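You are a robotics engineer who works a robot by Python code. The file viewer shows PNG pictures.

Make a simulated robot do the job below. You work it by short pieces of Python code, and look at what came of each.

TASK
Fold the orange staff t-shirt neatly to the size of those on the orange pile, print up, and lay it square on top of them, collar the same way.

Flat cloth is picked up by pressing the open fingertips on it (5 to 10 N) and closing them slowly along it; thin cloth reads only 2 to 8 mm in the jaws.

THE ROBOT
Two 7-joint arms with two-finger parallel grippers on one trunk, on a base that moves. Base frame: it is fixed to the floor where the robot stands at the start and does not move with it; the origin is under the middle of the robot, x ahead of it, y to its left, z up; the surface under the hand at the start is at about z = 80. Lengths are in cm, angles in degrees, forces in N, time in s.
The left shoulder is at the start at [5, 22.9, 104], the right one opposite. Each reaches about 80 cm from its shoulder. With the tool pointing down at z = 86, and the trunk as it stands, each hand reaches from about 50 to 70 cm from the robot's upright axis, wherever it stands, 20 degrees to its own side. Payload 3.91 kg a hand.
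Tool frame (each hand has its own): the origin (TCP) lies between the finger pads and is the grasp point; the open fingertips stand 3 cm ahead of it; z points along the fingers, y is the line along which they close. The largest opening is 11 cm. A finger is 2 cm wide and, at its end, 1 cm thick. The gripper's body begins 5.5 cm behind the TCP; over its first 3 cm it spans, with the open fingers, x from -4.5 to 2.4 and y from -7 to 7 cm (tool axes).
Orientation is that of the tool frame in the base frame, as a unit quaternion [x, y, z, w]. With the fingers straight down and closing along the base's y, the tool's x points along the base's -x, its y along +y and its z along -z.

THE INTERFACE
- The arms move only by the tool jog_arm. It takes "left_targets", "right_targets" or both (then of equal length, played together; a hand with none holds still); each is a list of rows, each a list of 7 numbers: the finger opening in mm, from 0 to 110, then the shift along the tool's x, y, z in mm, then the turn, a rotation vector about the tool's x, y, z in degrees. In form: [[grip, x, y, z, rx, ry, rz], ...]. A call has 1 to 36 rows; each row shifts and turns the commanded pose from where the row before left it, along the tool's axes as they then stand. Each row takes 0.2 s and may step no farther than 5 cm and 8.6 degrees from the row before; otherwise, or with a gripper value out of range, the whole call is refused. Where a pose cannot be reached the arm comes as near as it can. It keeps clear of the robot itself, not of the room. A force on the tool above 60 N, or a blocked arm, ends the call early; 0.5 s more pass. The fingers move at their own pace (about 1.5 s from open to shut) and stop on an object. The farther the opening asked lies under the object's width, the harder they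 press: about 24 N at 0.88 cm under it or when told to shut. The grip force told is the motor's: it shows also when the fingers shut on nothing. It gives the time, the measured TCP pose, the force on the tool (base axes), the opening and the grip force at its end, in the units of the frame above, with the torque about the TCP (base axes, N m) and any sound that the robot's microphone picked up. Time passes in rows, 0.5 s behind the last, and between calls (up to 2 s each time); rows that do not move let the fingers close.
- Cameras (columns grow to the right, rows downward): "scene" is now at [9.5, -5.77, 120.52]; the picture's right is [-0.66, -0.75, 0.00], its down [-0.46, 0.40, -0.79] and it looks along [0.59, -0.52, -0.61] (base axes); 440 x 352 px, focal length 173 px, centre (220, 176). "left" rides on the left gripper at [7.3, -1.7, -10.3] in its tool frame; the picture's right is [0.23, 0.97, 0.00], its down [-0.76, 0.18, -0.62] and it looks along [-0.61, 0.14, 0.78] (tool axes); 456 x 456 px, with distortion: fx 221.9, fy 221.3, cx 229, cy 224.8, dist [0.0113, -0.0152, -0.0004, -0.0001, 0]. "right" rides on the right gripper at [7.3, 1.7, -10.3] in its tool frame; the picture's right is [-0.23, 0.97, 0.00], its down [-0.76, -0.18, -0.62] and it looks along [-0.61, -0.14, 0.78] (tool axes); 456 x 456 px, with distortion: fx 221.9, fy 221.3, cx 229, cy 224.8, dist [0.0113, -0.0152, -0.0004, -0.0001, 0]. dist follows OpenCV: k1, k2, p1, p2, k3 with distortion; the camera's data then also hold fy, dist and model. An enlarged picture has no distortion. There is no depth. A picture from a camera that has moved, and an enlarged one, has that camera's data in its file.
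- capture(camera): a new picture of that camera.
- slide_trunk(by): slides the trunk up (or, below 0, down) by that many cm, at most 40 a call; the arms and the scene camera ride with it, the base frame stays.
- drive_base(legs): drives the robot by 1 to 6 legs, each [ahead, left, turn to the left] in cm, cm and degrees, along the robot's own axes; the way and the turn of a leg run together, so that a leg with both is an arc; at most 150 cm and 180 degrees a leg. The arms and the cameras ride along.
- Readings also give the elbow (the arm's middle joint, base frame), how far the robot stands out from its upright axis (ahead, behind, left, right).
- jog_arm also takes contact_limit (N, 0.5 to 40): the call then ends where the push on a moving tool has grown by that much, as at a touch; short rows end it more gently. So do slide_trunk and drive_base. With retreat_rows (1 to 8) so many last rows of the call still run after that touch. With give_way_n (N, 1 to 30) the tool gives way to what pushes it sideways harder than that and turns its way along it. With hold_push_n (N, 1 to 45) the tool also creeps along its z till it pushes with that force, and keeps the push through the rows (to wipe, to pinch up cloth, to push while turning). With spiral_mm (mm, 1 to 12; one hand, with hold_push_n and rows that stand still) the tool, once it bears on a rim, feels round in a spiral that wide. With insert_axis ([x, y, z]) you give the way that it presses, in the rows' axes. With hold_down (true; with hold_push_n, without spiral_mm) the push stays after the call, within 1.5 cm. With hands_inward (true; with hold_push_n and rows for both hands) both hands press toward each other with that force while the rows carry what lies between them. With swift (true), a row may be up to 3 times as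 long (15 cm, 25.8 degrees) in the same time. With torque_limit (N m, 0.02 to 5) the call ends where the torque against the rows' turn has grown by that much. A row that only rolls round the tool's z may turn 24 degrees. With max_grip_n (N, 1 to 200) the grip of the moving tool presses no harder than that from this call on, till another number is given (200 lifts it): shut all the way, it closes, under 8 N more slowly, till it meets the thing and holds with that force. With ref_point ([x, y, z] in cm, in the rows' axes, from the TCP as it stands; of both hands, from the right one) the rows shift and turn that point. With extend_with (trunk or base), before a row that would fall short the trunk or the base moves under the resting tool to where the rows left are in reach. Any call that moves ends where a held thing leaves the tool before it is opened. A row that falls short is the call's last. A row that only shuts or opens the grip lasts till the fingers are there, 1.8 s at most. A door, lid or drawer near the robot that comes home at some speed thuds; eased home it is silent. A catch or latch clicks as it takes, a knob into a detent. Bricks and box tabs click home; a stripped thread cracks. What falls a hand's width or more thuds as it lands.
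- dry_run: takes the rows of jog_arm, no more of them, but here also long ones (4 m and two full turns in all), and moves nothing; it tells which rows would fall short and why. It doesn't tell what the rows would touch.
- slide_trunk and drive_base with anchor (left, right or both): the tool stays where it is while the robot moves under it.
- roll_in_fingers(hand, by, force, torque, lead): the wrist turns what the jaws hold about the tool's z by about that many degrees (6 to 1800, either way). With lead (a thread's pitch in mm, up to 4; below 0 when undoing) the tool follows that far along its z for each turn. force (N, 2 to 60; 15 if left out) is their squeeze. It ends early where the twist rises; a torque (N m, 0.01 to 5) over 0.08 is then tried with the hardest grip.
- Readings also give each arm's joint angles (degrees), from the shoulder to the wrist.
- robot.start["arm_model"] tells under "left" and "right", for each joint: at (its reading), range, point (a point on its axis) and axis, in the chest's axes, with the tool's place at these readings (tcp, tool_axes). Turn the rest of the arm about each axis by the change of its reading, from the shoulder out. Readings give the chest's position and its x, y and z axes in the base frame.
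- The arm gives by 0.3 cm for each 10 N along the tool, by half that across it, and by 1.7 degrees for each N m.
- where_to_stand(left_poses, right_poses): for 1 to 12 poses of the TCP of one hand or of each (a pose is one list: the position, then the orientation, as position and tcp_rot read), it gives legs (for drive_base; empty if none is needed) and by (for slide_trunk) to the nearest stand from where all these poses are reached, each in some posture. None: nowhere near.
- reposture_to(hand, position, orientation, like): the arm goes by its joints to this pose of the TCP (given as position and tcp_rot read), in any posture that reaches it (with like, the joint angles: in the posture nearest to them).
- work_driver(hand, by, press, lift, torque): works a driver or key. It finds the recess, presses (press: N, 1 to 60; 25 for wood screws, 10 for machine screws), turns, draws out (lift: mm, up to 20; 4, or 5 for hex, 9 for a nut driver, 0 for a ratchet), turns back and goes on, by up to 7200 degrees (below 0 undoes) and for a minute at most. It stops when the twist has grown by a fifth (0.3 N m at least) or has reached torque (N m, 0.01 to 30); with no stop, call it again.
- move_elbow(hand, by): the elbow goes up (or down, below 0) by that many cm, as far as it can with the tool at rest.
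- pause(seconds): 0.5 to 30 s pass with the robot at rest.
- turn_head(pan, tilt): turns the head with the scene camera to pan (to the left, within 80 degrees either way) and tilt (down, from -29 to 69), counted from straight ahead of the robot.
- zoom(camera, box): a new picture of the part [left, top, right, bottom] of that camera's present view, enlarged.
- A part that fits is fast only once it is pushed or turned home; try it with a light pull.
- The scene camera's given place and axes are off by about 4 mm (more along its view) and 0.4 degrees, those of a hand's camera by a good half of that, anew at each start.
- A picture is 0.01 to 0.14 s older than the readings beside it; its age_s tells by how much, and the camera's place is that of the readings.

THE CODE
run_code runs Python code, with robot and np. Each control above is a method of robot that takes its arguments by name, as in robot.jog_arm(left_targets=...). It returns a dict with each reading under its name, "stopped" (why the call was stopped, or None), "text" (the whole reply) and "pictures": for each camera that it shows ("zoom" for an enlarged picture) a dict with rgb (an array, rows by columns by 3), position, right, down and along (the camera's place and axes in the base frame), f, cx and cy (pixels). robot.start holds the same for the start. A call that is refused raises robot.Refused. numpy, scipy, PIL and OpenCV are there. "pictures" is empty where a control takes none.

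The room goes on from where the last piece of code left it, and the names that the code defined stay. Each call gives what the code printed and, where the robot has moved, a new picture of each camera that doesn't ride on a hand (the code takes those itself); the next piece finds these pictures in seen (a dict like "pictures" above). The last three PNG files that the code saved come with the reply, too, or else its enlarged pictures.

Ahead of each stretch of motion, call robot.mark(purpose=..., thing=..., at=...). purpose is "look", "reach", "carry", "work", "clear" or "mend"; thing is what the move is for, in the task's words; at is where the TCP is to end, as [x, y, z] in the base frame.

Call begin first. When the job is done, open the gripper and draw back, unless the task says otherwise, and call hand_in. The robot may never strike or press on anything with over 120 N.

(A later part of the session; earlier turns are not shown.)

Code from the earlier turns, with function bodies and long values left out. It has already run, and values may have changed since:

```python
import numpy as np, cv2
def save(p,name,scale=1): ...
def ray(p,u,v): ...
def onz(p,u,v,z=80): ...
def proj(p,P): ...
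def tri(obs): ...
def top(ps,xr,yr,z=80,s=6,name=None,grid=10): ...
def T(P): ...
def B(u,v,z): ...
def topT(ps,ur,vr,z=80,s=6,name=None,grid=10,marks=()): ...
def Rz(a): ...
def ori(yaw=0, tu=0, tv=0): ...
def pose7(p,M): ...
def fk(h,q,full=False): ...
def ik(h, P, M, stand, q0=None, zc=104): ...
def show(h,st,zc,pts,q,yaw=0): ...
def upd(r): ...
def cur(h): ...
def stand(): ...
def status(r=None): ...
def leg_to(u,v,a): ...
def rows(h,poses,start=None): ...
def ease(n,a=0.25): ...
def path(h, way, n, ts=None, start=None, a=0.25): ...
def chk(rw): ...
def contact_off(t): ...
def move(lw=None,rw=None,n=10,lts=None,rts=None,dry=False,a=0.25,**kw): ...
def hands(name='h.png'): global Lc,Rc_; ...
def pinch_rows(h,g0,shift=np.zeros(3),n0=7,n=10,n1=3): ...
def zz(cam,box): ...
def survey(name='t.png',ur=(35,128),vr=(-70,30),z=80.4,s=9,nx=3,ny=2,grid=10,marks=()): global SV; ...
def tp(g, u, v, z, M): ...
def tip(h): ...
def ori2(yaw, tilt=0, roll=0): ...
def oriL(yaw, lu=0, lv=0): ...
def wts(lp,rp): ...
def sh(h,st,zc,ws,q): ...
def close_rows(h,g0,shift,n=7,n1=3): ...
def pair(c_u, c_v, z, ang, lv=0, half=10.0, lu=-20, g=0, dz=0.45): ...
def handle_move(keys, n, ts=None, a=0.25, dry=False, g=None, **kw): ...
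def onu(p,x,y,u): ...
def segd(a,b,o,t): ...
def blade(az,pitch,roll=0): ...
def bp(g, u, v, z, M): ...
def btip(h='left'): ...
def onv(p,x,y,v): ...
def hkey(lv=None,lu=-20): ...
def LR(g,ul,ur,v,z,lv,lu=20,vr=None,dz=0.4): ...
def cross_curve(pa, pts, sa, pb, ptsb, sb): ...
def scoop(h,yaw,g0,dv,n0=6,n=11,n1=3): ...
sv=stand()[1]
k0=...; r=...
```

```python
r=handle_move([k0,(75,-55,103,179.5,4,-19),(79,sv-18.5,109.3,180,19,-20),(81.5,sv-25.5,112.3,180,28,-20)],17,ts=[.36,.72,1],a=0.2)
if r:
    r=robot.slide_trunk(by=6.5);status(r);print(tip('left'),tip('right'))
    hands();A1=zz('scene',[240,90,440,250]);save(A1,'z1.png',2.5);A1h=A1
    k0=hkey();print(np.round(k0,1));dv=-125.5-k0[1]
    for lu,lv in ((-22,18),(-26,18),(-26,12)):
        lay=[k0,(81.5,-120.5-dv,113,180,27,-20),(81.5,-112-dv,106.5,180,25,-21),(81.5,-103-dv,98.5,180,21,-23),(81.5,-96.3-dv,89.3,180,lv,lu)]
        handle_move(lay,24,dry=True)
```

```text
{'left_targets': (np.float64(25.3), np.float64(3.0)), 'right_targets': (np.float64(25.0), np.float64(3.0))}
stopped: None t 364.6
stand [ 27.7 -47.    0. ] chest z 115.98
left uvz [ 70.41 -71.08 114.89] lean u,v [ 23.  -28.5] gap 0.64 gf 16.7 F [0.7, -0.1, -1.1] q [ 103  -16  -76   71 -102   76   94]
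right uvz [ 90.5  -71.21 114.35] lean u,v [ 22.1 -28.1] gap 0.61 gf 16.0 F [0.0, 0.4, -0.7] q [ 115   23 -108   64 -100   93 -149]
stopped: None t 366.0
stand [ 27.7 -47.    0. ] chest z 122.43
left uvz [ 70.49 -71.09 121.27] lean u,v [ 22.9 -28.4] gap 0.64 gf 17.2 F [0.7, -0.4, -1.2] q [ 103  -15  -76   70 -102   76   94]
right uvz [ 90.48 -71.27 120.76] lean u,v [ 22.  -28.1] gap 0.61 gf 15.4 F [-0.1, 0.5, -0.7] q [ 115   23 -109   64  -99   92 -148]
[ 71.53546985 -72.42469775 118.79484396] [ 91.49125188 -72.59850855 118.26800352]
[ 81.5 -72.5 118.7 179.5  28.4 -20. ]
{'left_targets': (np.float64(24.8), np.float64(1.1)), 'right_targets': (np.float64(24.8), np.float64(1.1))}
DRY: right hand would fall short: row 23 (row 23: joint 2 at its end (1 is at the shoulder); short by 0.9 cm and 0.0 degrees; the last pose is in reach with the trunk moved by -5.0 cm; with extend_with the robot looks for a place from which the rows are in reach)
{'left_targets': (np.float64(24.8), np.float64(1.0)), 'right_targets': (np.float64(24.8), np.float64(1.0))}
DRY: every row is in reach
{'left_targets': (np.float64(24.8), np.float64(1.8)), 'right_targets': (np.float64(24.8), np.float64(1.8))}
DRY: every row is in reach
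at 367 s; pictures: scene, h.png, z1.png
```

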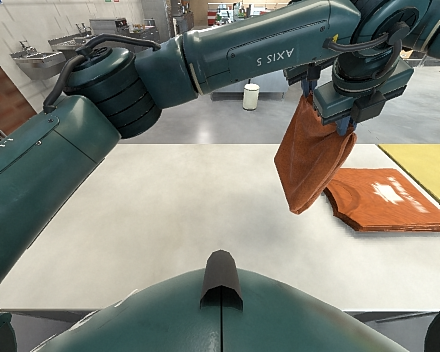

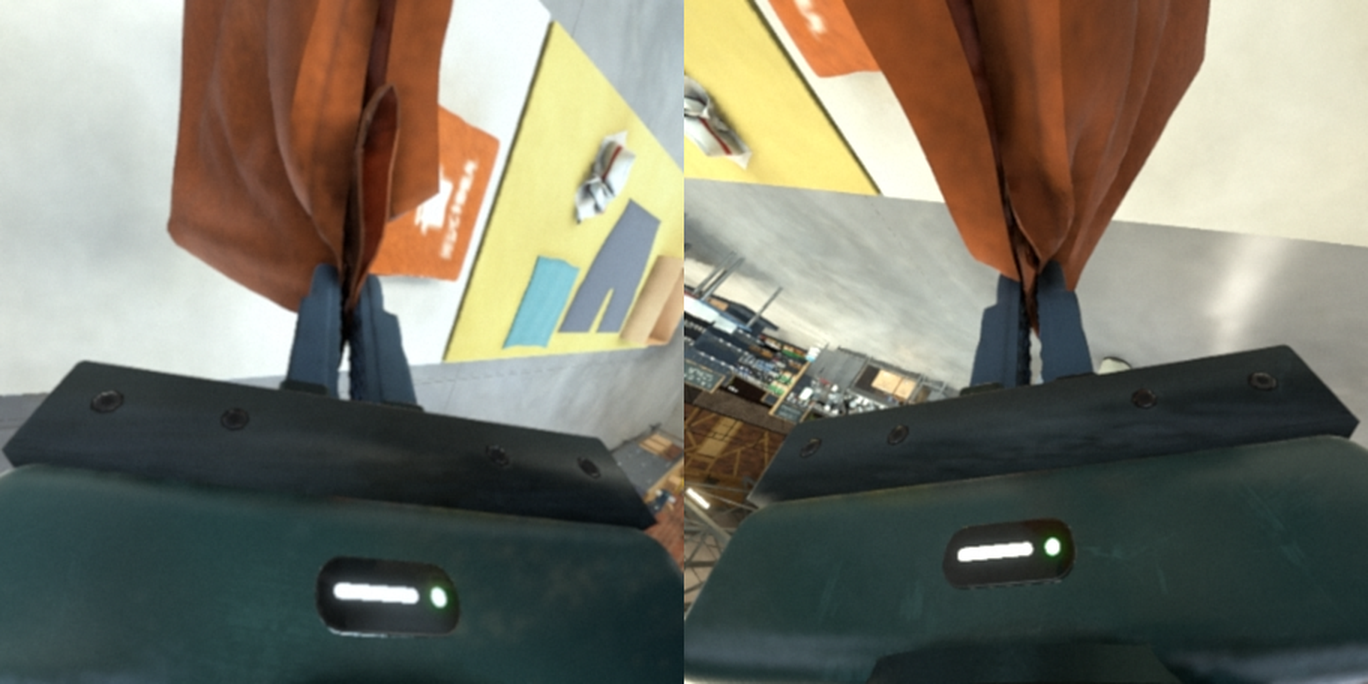

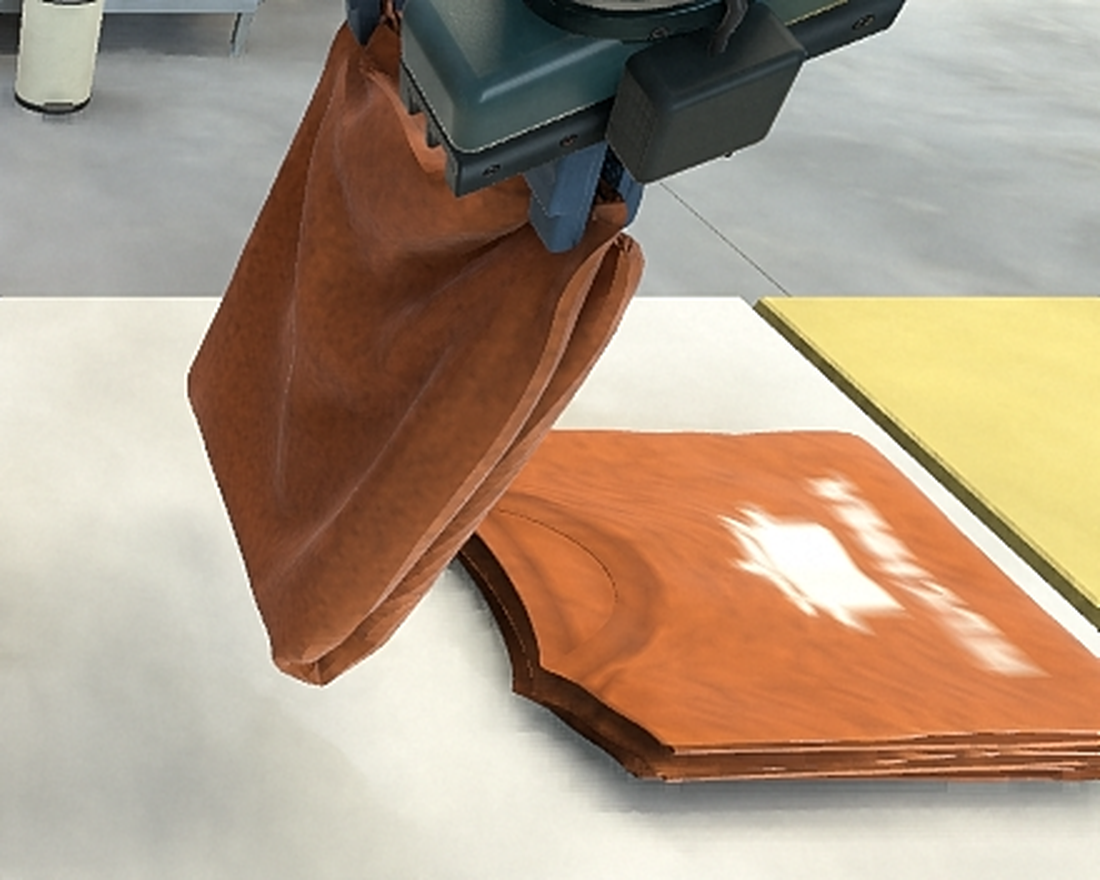

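```python
for n,(x,y) in dict(nearbot=(305,678),farbot=(190,385),neartop=(630,240),nearmid=(455,520)).items():
    print(n,[np.round(onv(A1h,x/2.5,y/2.5,v),1).tolist() for v in (-72,-73,-74)])
for n,(a,pb,b) in dict(near=((275,660),Lc,(169,232)),far=((189,380),Rc_,(1205-684,62))).items():
    P,e=tri([(A1h,a[0]/2.5,a[1]/2.5),(pb,b[0]/1.5,b[1]/1.5)]);print(n,np.round(T(P),1),e)
r=robot.drive_base(legs=[leg_to(27.5,-100,0)]);status(r);print(tip('left'),tip('right'))
hands();A1=zz('scene',[170,110,370,270]);save(A1,'z1.png',2.5)
```

```text
nearbot [[71.4, -72.0, 87.2], [72.7, -73.0, 85.3], [74.0, -74.0, 83.3]]
farbot [[101.8, -72.0, 85.4], [104.3, -73.0, 83.3], [106.7, -74.0, 81.3]]
neartop [[67.8, -72.0, 120.2], [68.9, -73.0, 119.5], [70.1, -74.0, 118.8]]
nearmid [[67.8, -72.0, 105.8], [68.9, -73.0, 104.5], [70.1, -74.0, 103.3]]
near [ 69.9 -68.6  91.4] [np.float64(0.09), np.float64(0.09)]
far [ 94.2 -68.8  92.1] [np.float64(0.08), np.float64(0.08)]
stopped: None t 372.4
stand [ 27.4 -99.3   0.1] chest z 122.48
left uvz [  70.49 -124.03  121.38] lean u,v [ 23.1 -28.3] gap 0.64 gf 16.8 F [0.6, -0.2, -1.1] q [ 103  -15  -76   71 -102   76   94]
right uvz [  90.58 -124.06  120.87] lean u,v [ 22.3 -28. ] gap 0.61 gf 15.5 F [-0.2, 0.2, -0.8] q [ 120   21 -118   64  -92   88 -148]
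[  71.5419712  -125.36339241  118.90662154] [  91.59775378 -125.38356262  118.38002828]
at 373 s; pictures: scene, h.png, z1.png
```

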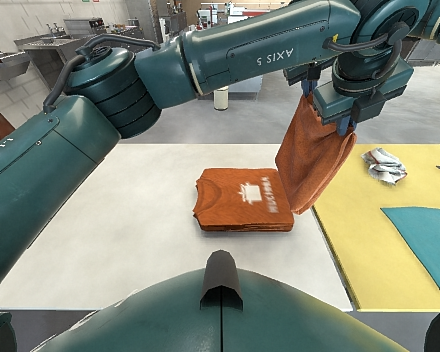

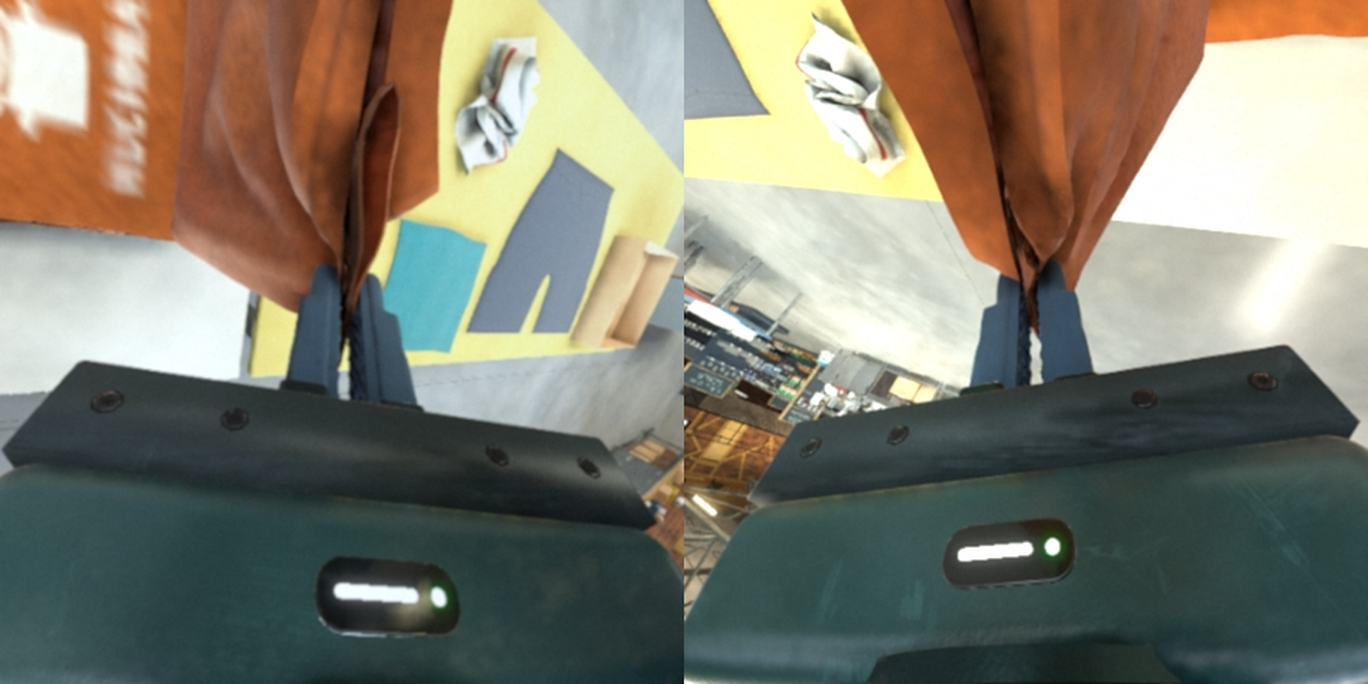

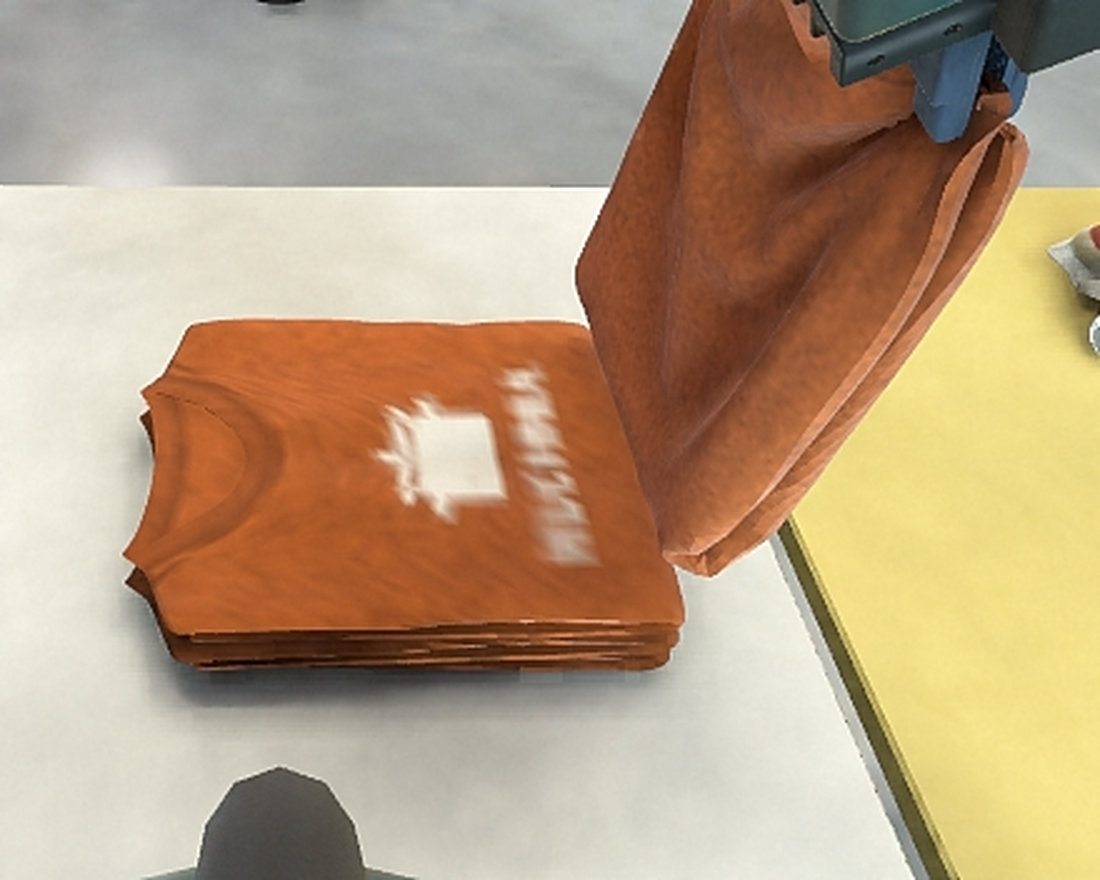

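```python
r=robot.drive_base(legs=[leg_to(27.4,-103.6,0.1)]);status(r)
k0=hkey();print(np.round(k0,1))
lay=[k0,(81.4,-126.3,114.3,180.2,27,-20),(81.4,-118.5,110.5,180.2,23,-21),(81.4,-111,104.8,180.2,19,-22),(81.4,-103.5,97.5,180.2,14,-24),(81.4,-96.5,89.3,180.2,8,-26)]
handle_move(lay,24,dry=True)
if abs(k0[1]+129.6)<1.2:
    r=handle_move(lay[:4],16,ts=[.27,.63,1],a=0.2)
    if r:
        hands();A1=zz('scene',[170,130,330,258]);save(A1,'z1.png',2.5)
```

```text
stopped: None t 374.7
stand [  27.7 -103.9    0.6] chest z 122.48
left uvz [  70.52 -128.27  121.39] lean u,v [ 23.2 -28.4] gap 0.64 gf 16.6 F [0.7, -0.1, -1.0] q [ 103  -15  -76   71 -102   76   94]
right uvz [  90.6  -128.32  120.84] lean u,v [ 22.3 -28. ] gap 0.61 gf 15.6 F [-0.4, 0.5, -0.4] q [ 120   21 -118   64  -92   88 -148]
[  81.6 -129.6  118.8  179.9   28.4  -20. ]
{'left_targets': (np.float64(26.6), np.float64(1.5)), 'right_targets': (np.float64(26.6), np.float64(1.5))}
DRY: every row is in reach
{'left_targets': (np.float64(18.3), np.float64(0.9)), 'right_targets': (np.float64(18.3), np.float64(0.9))}
stopped: None t 378.4
stand [  27.7 -103.9    0.6] chest z 122.48
left uvz [  70.12 -110.1   107.41] lean u,v [ 23.2 -19. ] gap 0.64 gf 16.8 F [0.8, -0.3, -0.8] q [  91   16  -88  109 -112   75  100]
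right uvz [  90.3  -110.    106.98] lean u,v [ 22.9 -19.2] gap 0.61 gf 15.5 F [-0.2, 0.3, 0.0] q [ 104    2 -115   58  -94   79 -128]
at 379 s; pictures: scene, h.png, z1.png
```

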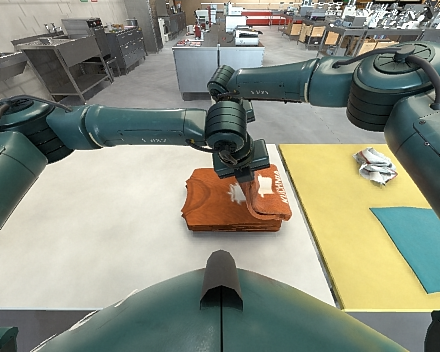

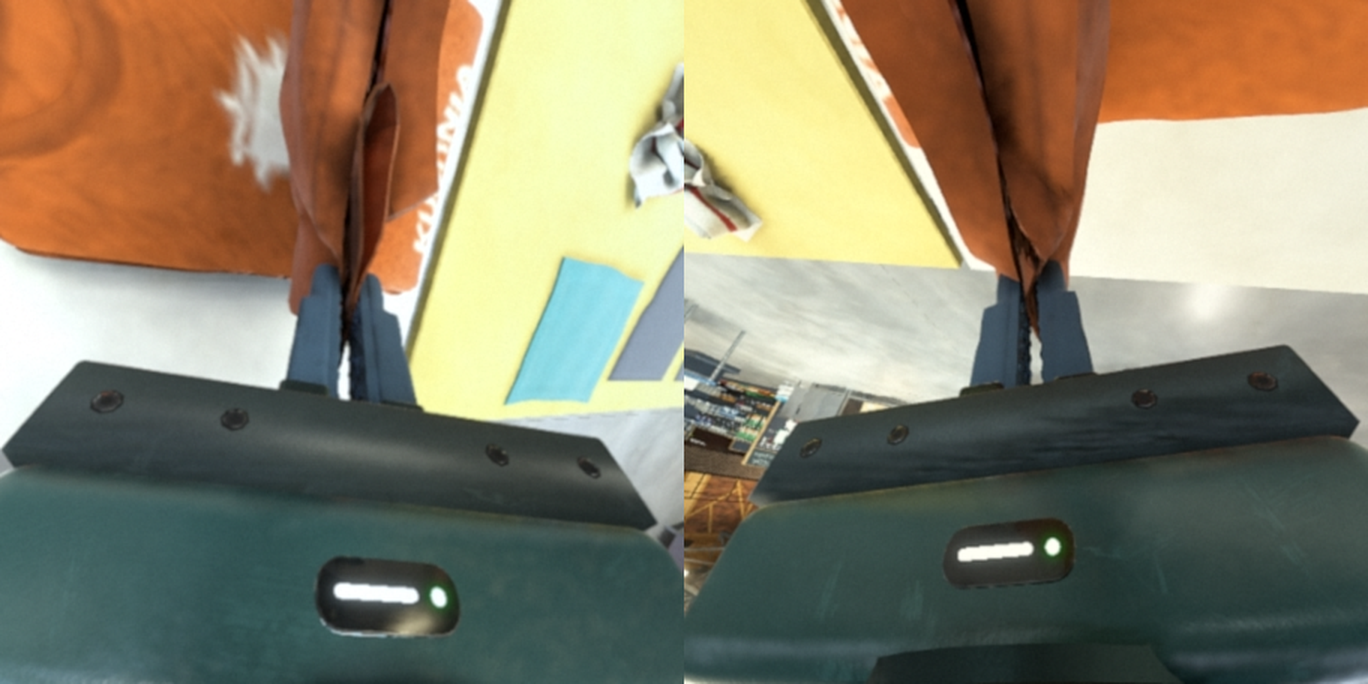

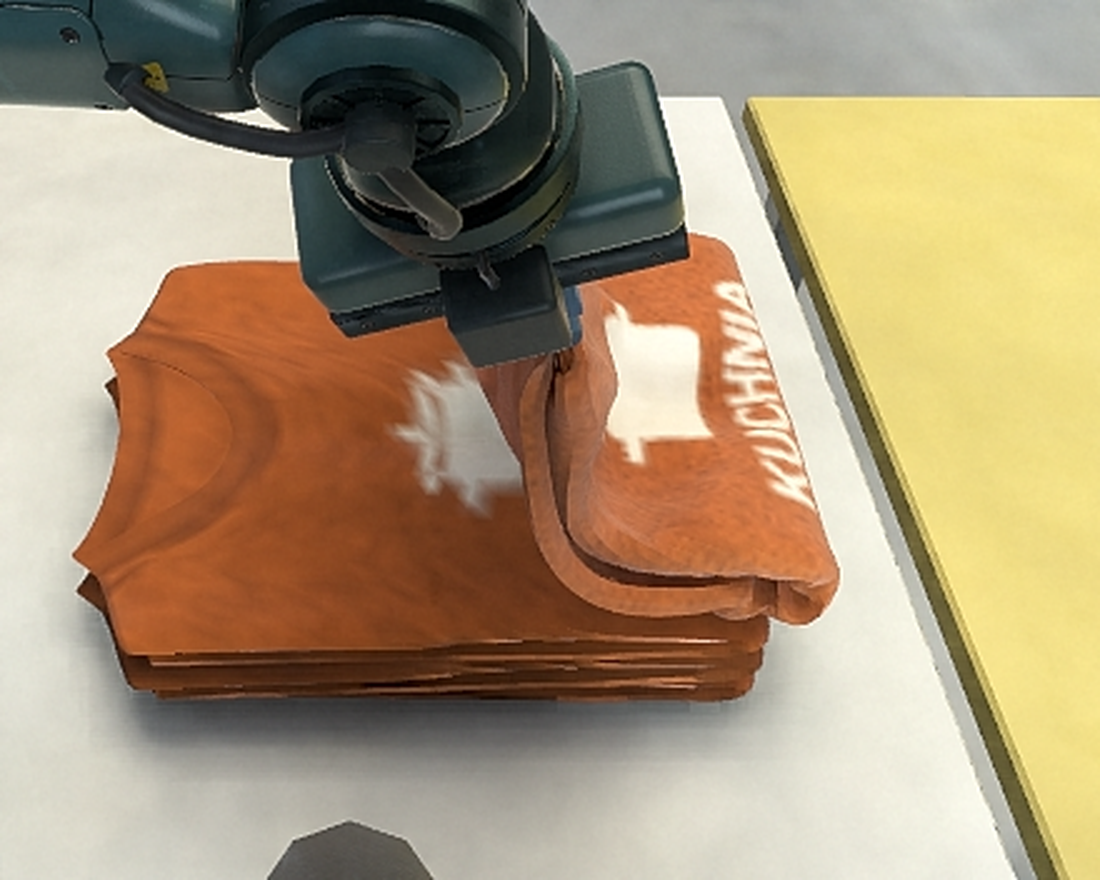

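```python
for n,(x,y,z) in dict(near=(810,625,86.3),neartop=(790,578,88.5),end=(838,580,88),far=(715,237,88.5),pileN=(765,640,86),pileF=(230,262,85.5)).items():
    print(n,np.round(T(onz(A1,x/2.5,y/2.5,z)),1))
k0=hkey(lu=-22)
r=handle_move([k0,(81.3,-103.5,98,180.2,14,-24),(81.3,-97.8,90.6,180.2,9,-26)],12,ts=[.5,1],a=0.25)
if r:
    hands();_=survey(ur=(55,110),z=87.5,vr=(-135,-75),s=14,grid=5);A1=zz('scene',[160,135,310,255]);save(A1,'z1.png',2.5)
```

```text
near [  69.1 -126.2   86.3]
neartop [  70.4 -125.    88.5]
end [  70.6 -127.5   88. ]
far [  95.2 -126.7   88.5]
pileN [  68.5 -123.9   86. ]
pileF [ 96.  -96.   85.5]
{'left_targets': (np.float64(20.0), np.float64(1.1)), 'right_targets': (np.float64(20.0), np.float64(1.1))}
stopped: None t 382.0
stand [  27.7 -103.9    0.6] chest z 122.52
left uvz [ 70.01 -97.35  93.28] lean u,v [26.  -9.1] gap 0.64 gf 17.2 F [0.6, -0.6, -0.6] q [  81   33 -105  118 -134   69   99]
right uvz [ 90.02 -97.46  92.97] lean u,v [26.5 -8.6] gap 0.61 gf 15.4 F [-0.8, 0.0, 0.0] q [  84  -18 -118   32  -98   62 -122]
at 382 s; pictures: scene, h.png, t.png, z1.png
```

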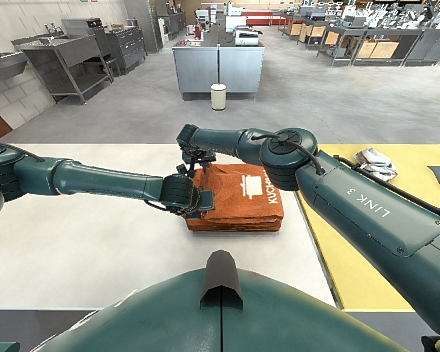

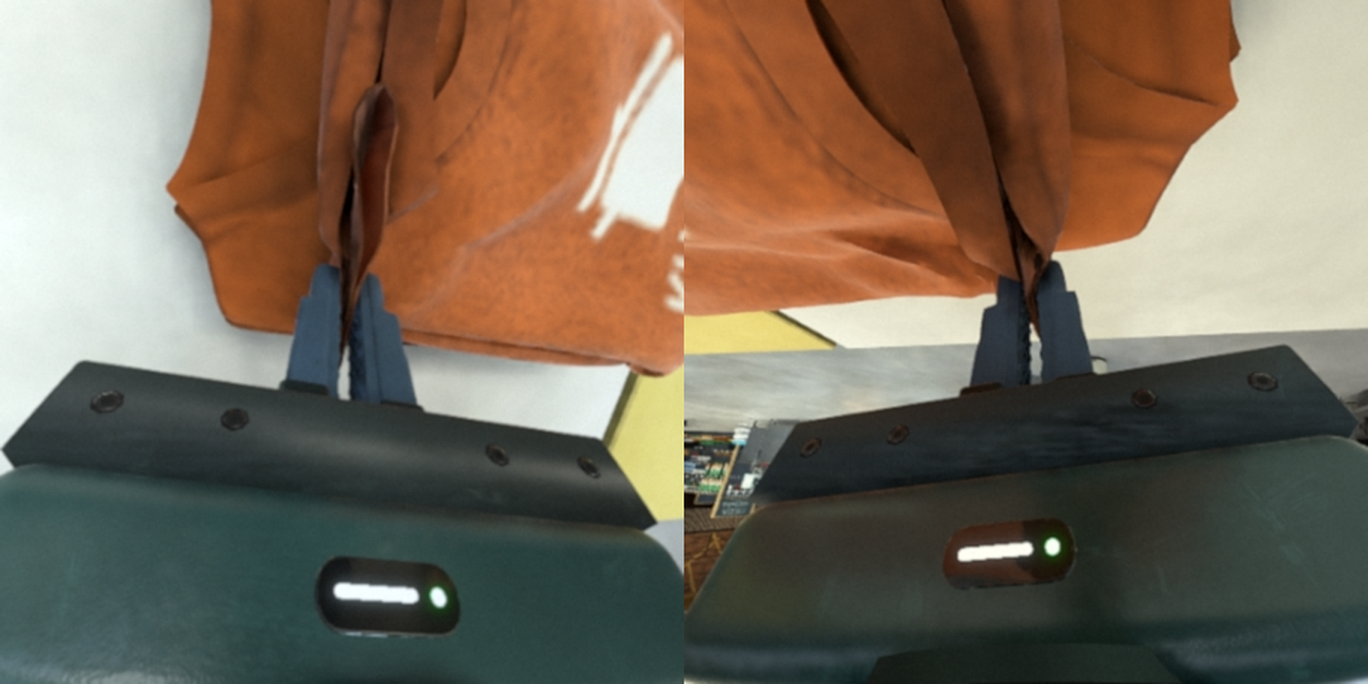

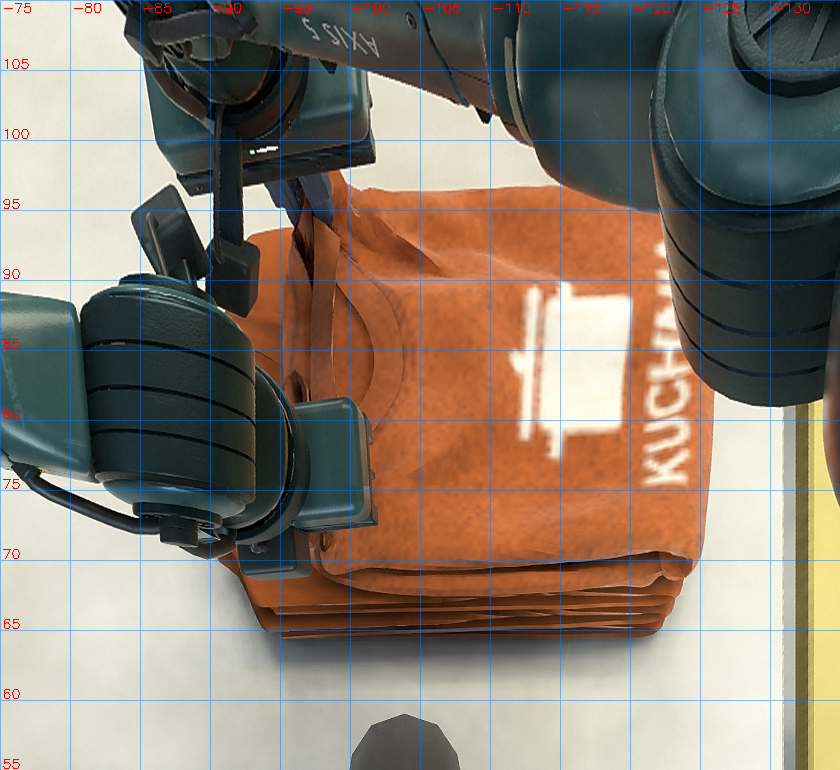

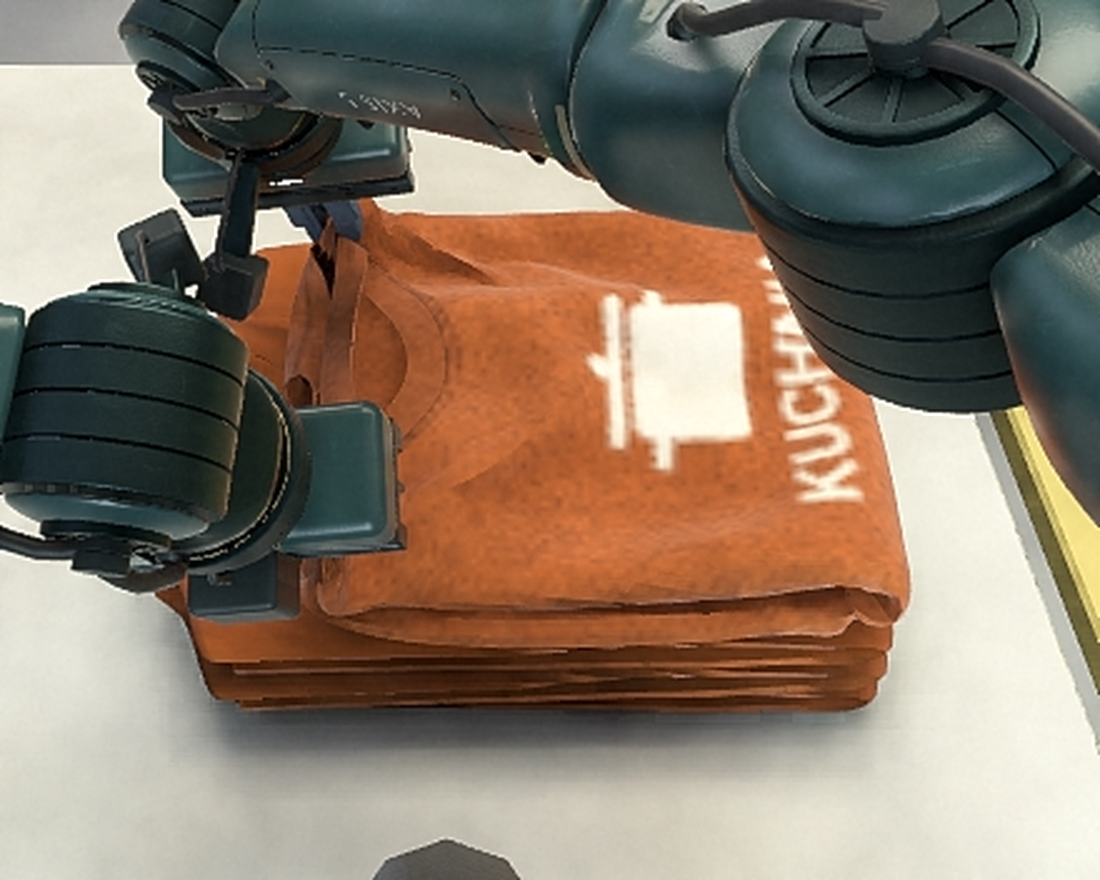

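```python
k0=hkey(lu=-26)
r=handle_move([k0,(81.2,-96.0,88.9,180.2,5,-26)],5)
if r:
    robot.mark(purpose='clear',thing='folded orange t-shirt on the pile',at=B(69.7,-89.3,98).tolist())
    k0=hkey(lu=-26)
    r=handle_move([k0,(81.2,-94.4,88.9,180.2,0,-26),(81.2,-91.5,89.1,180.2,-8,-26),(81.2,-87.3,89.6,180.2,-18,-26),(80.8,-88,95.5,180.2,-16,-25)],17,ts=[.22,.47,.73,1],a=0.1,g=[0,27,48,50,50])
if r:
    hands();_=survey(ur=(55,110),z=87.5,vr=(-135,-75),s=14,grid=5);A1=zz('scene',[160,135,310,255]);save(A1,'z1.png',2.5)
```

```text
{'left_targets': (np.float64(5.7), np.float64(1.0)), 'right_targets': (np.float64(5.9), np.float64(1.0))}
stopped: None t 383.3
stand [  27.7 -103.9    0.6] chest z 122.52
left uvz [ 69.75 -95.93  91.66] lean u,v [26.4 -4.5] gap 0.64 gf 17.3 F [0.4, -1.0, 0.4] q [  80   32 -107  118 -136   72   99]
right uvz [ 89.91 -95.72  91.16] lean u,v [26. -5.] gap 0.61 gf 16.4 F [-0.9, -0.9, 1.5] q [  80  -22 -117   24  -98   59 -125]
{'left_targets': (np.float64(19.2), np.float64(3.2)), 'right_targets': (np.float64(19.2), np.float64(3.2))}
stopped: None t 387.2
stand [  27.7 -103.9    0.6] chest z 122.43
left uvz [ 69.49 -88.68  98.06] lean u,v [25.5 16.3] gap 5.08 gf 0.2 F [0.5, -0.4, -0.2] q [  92   35 -108  123 -123   90   89]
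right uvz [ 89.63 -88.68  97.76] lean u,v [26.1 16.3] gap 4.81 gf 0.0 F [-0.4, 0.2, 0.4] q [  81  -17  -91   33 -108   56 -122]
at 387 s; pictures: scene, h.png, t.png, z1.png
```

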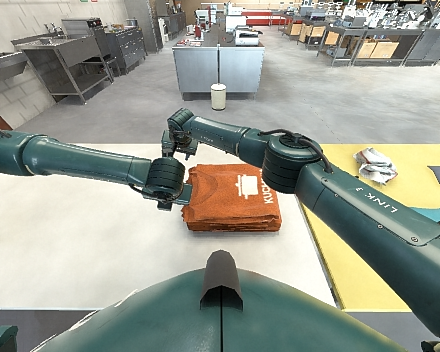

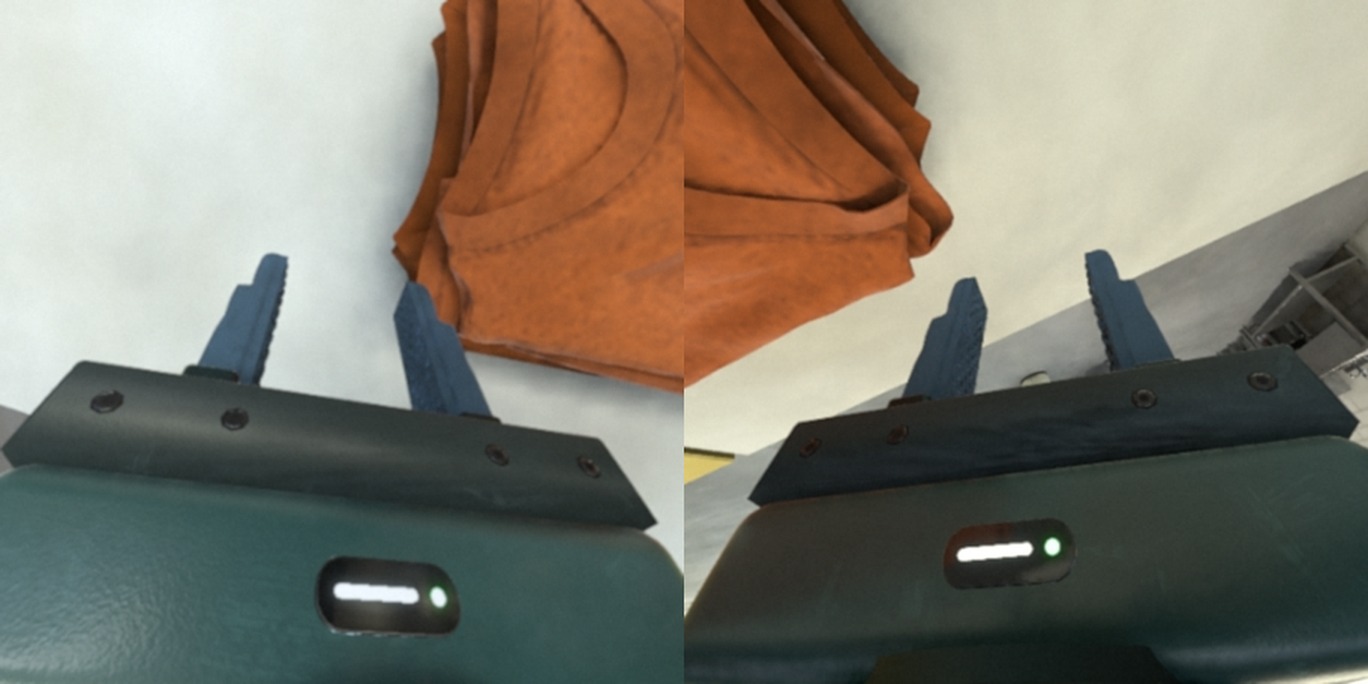

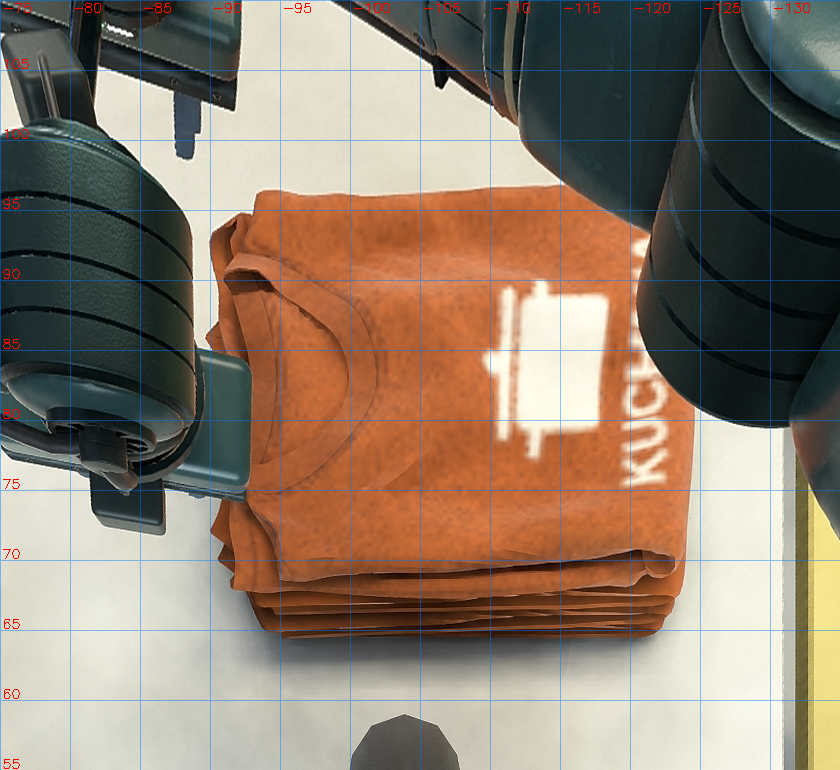

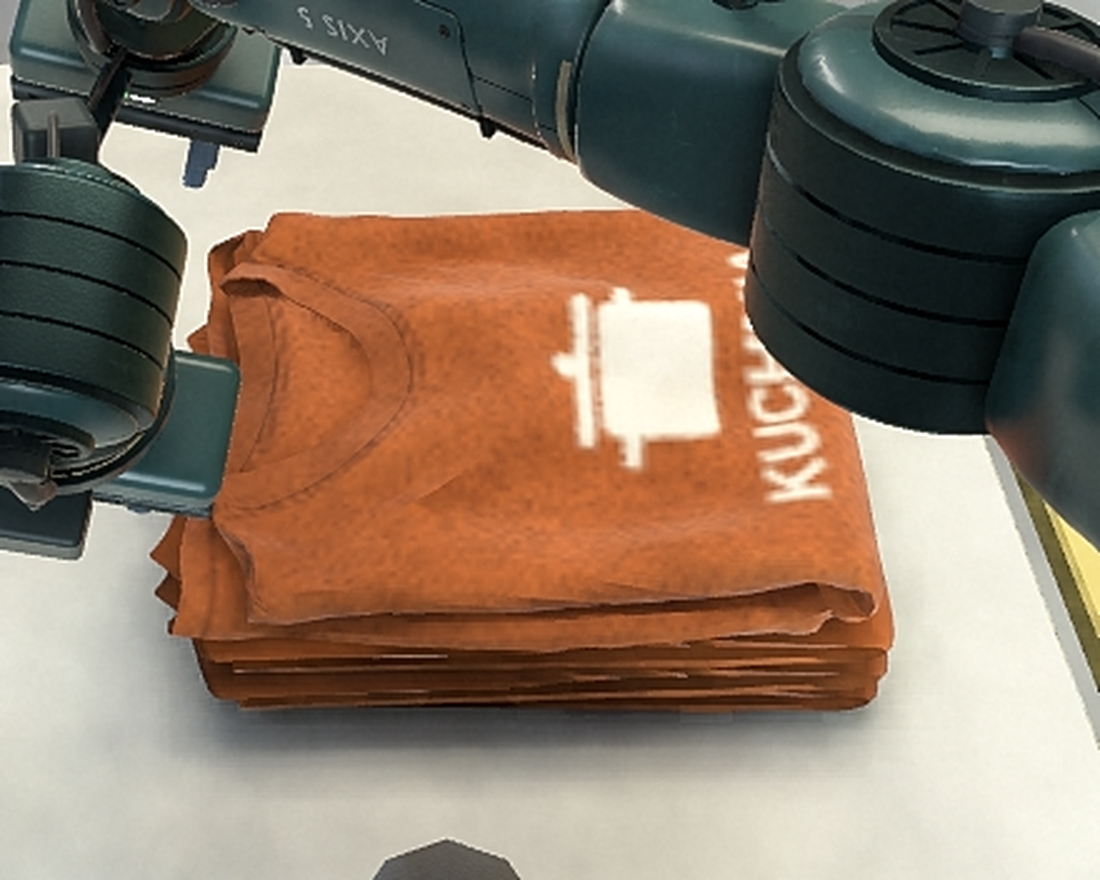

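```python
A2=zz('left',[250,0,456,270]);save(A2,'z2.png',2.2)
A5=zz('right',[0,0,230,260]);save(A5,'z3.png',2.2)
A3=zz('scene',[178,155,248,235]);save(A3,'z1.png',2.5)
print(T(np.array(Lc['position'])),T(np.array(Rc_['position'])))
```

```text
[ 71.81193048 -90.48555488 110.53      ] [ 78.64061147 -88.89457535 104.33      ]
at 387 s; pictures: z2.png, z3.png, z1.png
```

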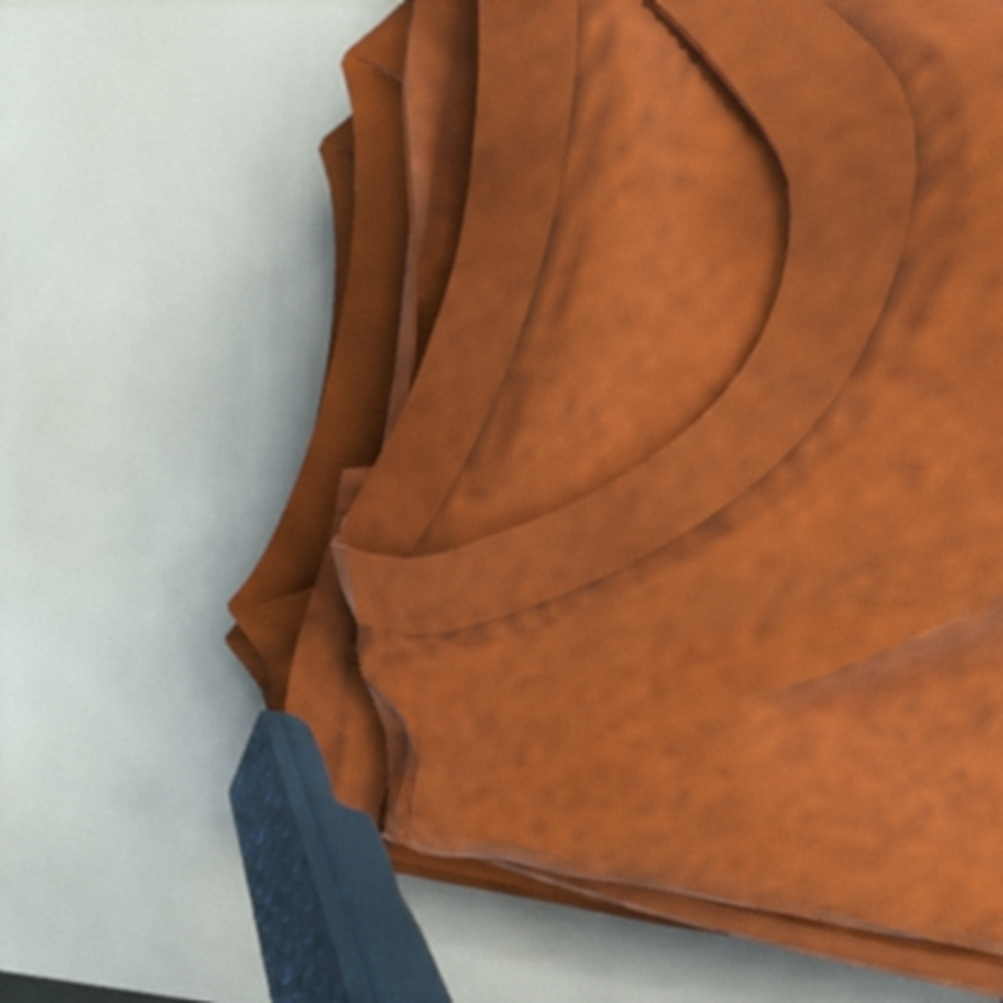

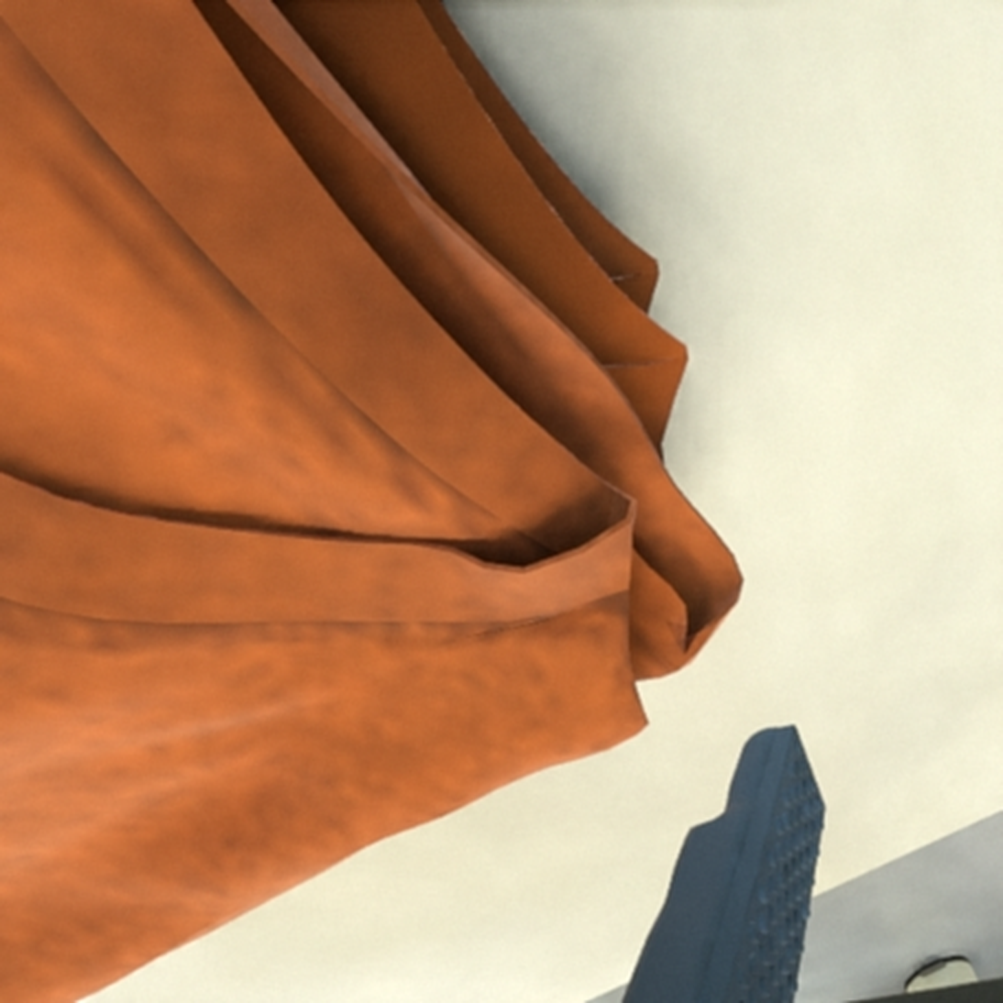

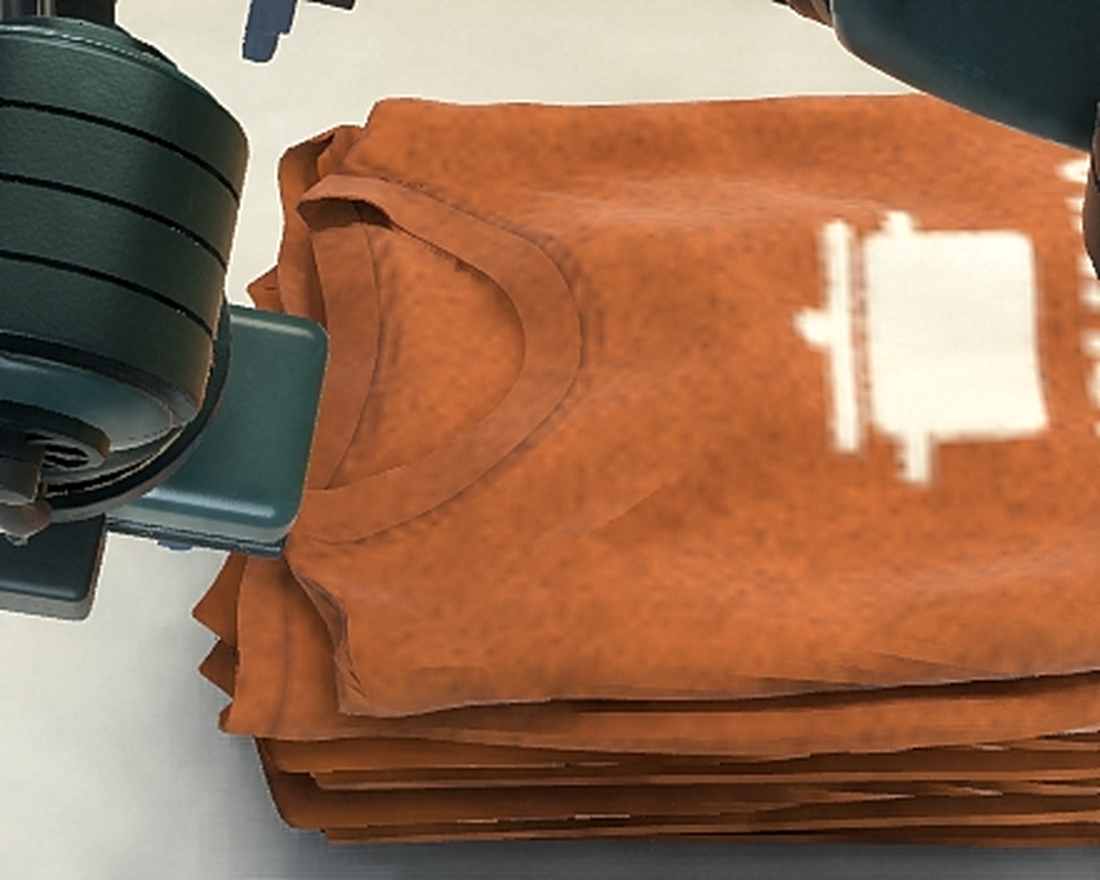

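```python
for n,(a,pb,b) in dict(shN=((340,712),A2,(385,835)),pileTipN=((192,612),A2,(229,607)),bandjoin=((328,488),A2,(412,556)),neckapex=((526,340),A2,(790,195)),bandapex=((582,340),A2,(916,145)),tipF=((298,208),A5,(633,500)),shF=((378,100),A5,(648,722)),hemF=((280,160),A5,(742,580)),pileTipF=((247,288),A5,(687,352)),archF=((330,175),A5,(630,592))).items():
    P,e=tri([(A3,a[0]/2.5,a[1]/2.5),(pb,b[0]/2.2,b[1]/2.2)]);print(n,np.round(T(P),1),e)
for n,(x,y,z) in dict(hemN=(222,730,86),pileShN=(268,768,85),nearmid=(800,757,86.6)).items():
    print(n,np.round(T(onz(A3,x/2.5,y/2.5,z)),1))
```

```text
shN [ 68.6 -95.   87.6] [np.float64(0.02), np.float64(0.02)]
pileTipN [ 74.1 -89.1  84.5] [np.float64(0.07), np.float64(0.07)]
bandjoin [ 76.  -93.7  88.6] [np.float64(0.23), np.float64(0.23)]
neckapex [ 85.9 -99.9  85.6] [np.float64(0.52), np.float64(0.52)]
bandapex [  86.8 -102.1   85.3] [np.float64(1.03), np.float64(1.03)]
tipF [ 88.6 -91.2  88.8] [np.float64(0.13), np.float64(0.13)]
shF [ 93.8 -93.8  89.4] [np.float64(0.25), np.float64(0.25)]
hemF [ 91.9 -90.1  88.2] [np.float64(0.1), np.float64(0.1)]
pileTipF [ 88.5 -88.9  84.9] [np.float64(0.03), np.float64(0.03)]
archF [ 90.3 -92.3  88.9] [np.float64(0.07), np.float64(0.07)]
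hemN [ 68.9 -91.2  86. ]
pileShN [ 68.2 -92.6  85. ]
nearmid [  67.7 -108.7   86.6]
at 387 s; pictures: none, as the robot has not moved
```

```python
robot.mark(purpose='clear',thing='folded orange t-shirt on the pile',at=B(66,-131,106).tolist())
lw=[tp(52,67,-81,99.5,oriL(175,20,8)),tp(56,63,-74,101,oriL(165,10,-8))]
rw=[tp(52,88,-101,101,oriL(0,22,12)),tp(54,78,-120,103,oriL(-8,14,10)),tp(56,68,-131,103,oriL(-20,8,12))]
r=move(lw,rw,n=18,lts=[.5,1],rts=[.3,.68,1],a=0.2)
if r:
    hands();_=survey(ur=(55,110),z=88.5,vr=(-135,-75),s=14,grid=5);A1=zz('scene',[178,150,298,246]);save(A1,'z1.png',2.5)
```

```text
{'left_targets': (np.float64(12.2), np.float64(2.5)), 'right_targets': (np.float64(38.8), np.float64(2.8))}
stopped: None t 391.1
stand [  27.7 -103.9    0.6] chest z 122.31
left uvz [ 62.44 -73.54 103.77] lean u,v [10.4 -8. ] gap 5.68 gf 0.0 F [0.4, 0.0, -0.3] q [ 101   84 -102  132  -92   76   34]
right uvz [  67.45 -131.52  105.97] lean u,v [ 8.1 12. ] gap 5.42 gf 0.1 F [-0.1, 0.1, 0.5] q [  87   74  -82  121  -86   80 -112]
at 391 s; pictures: scene, h.png, t.png, z1.png
```

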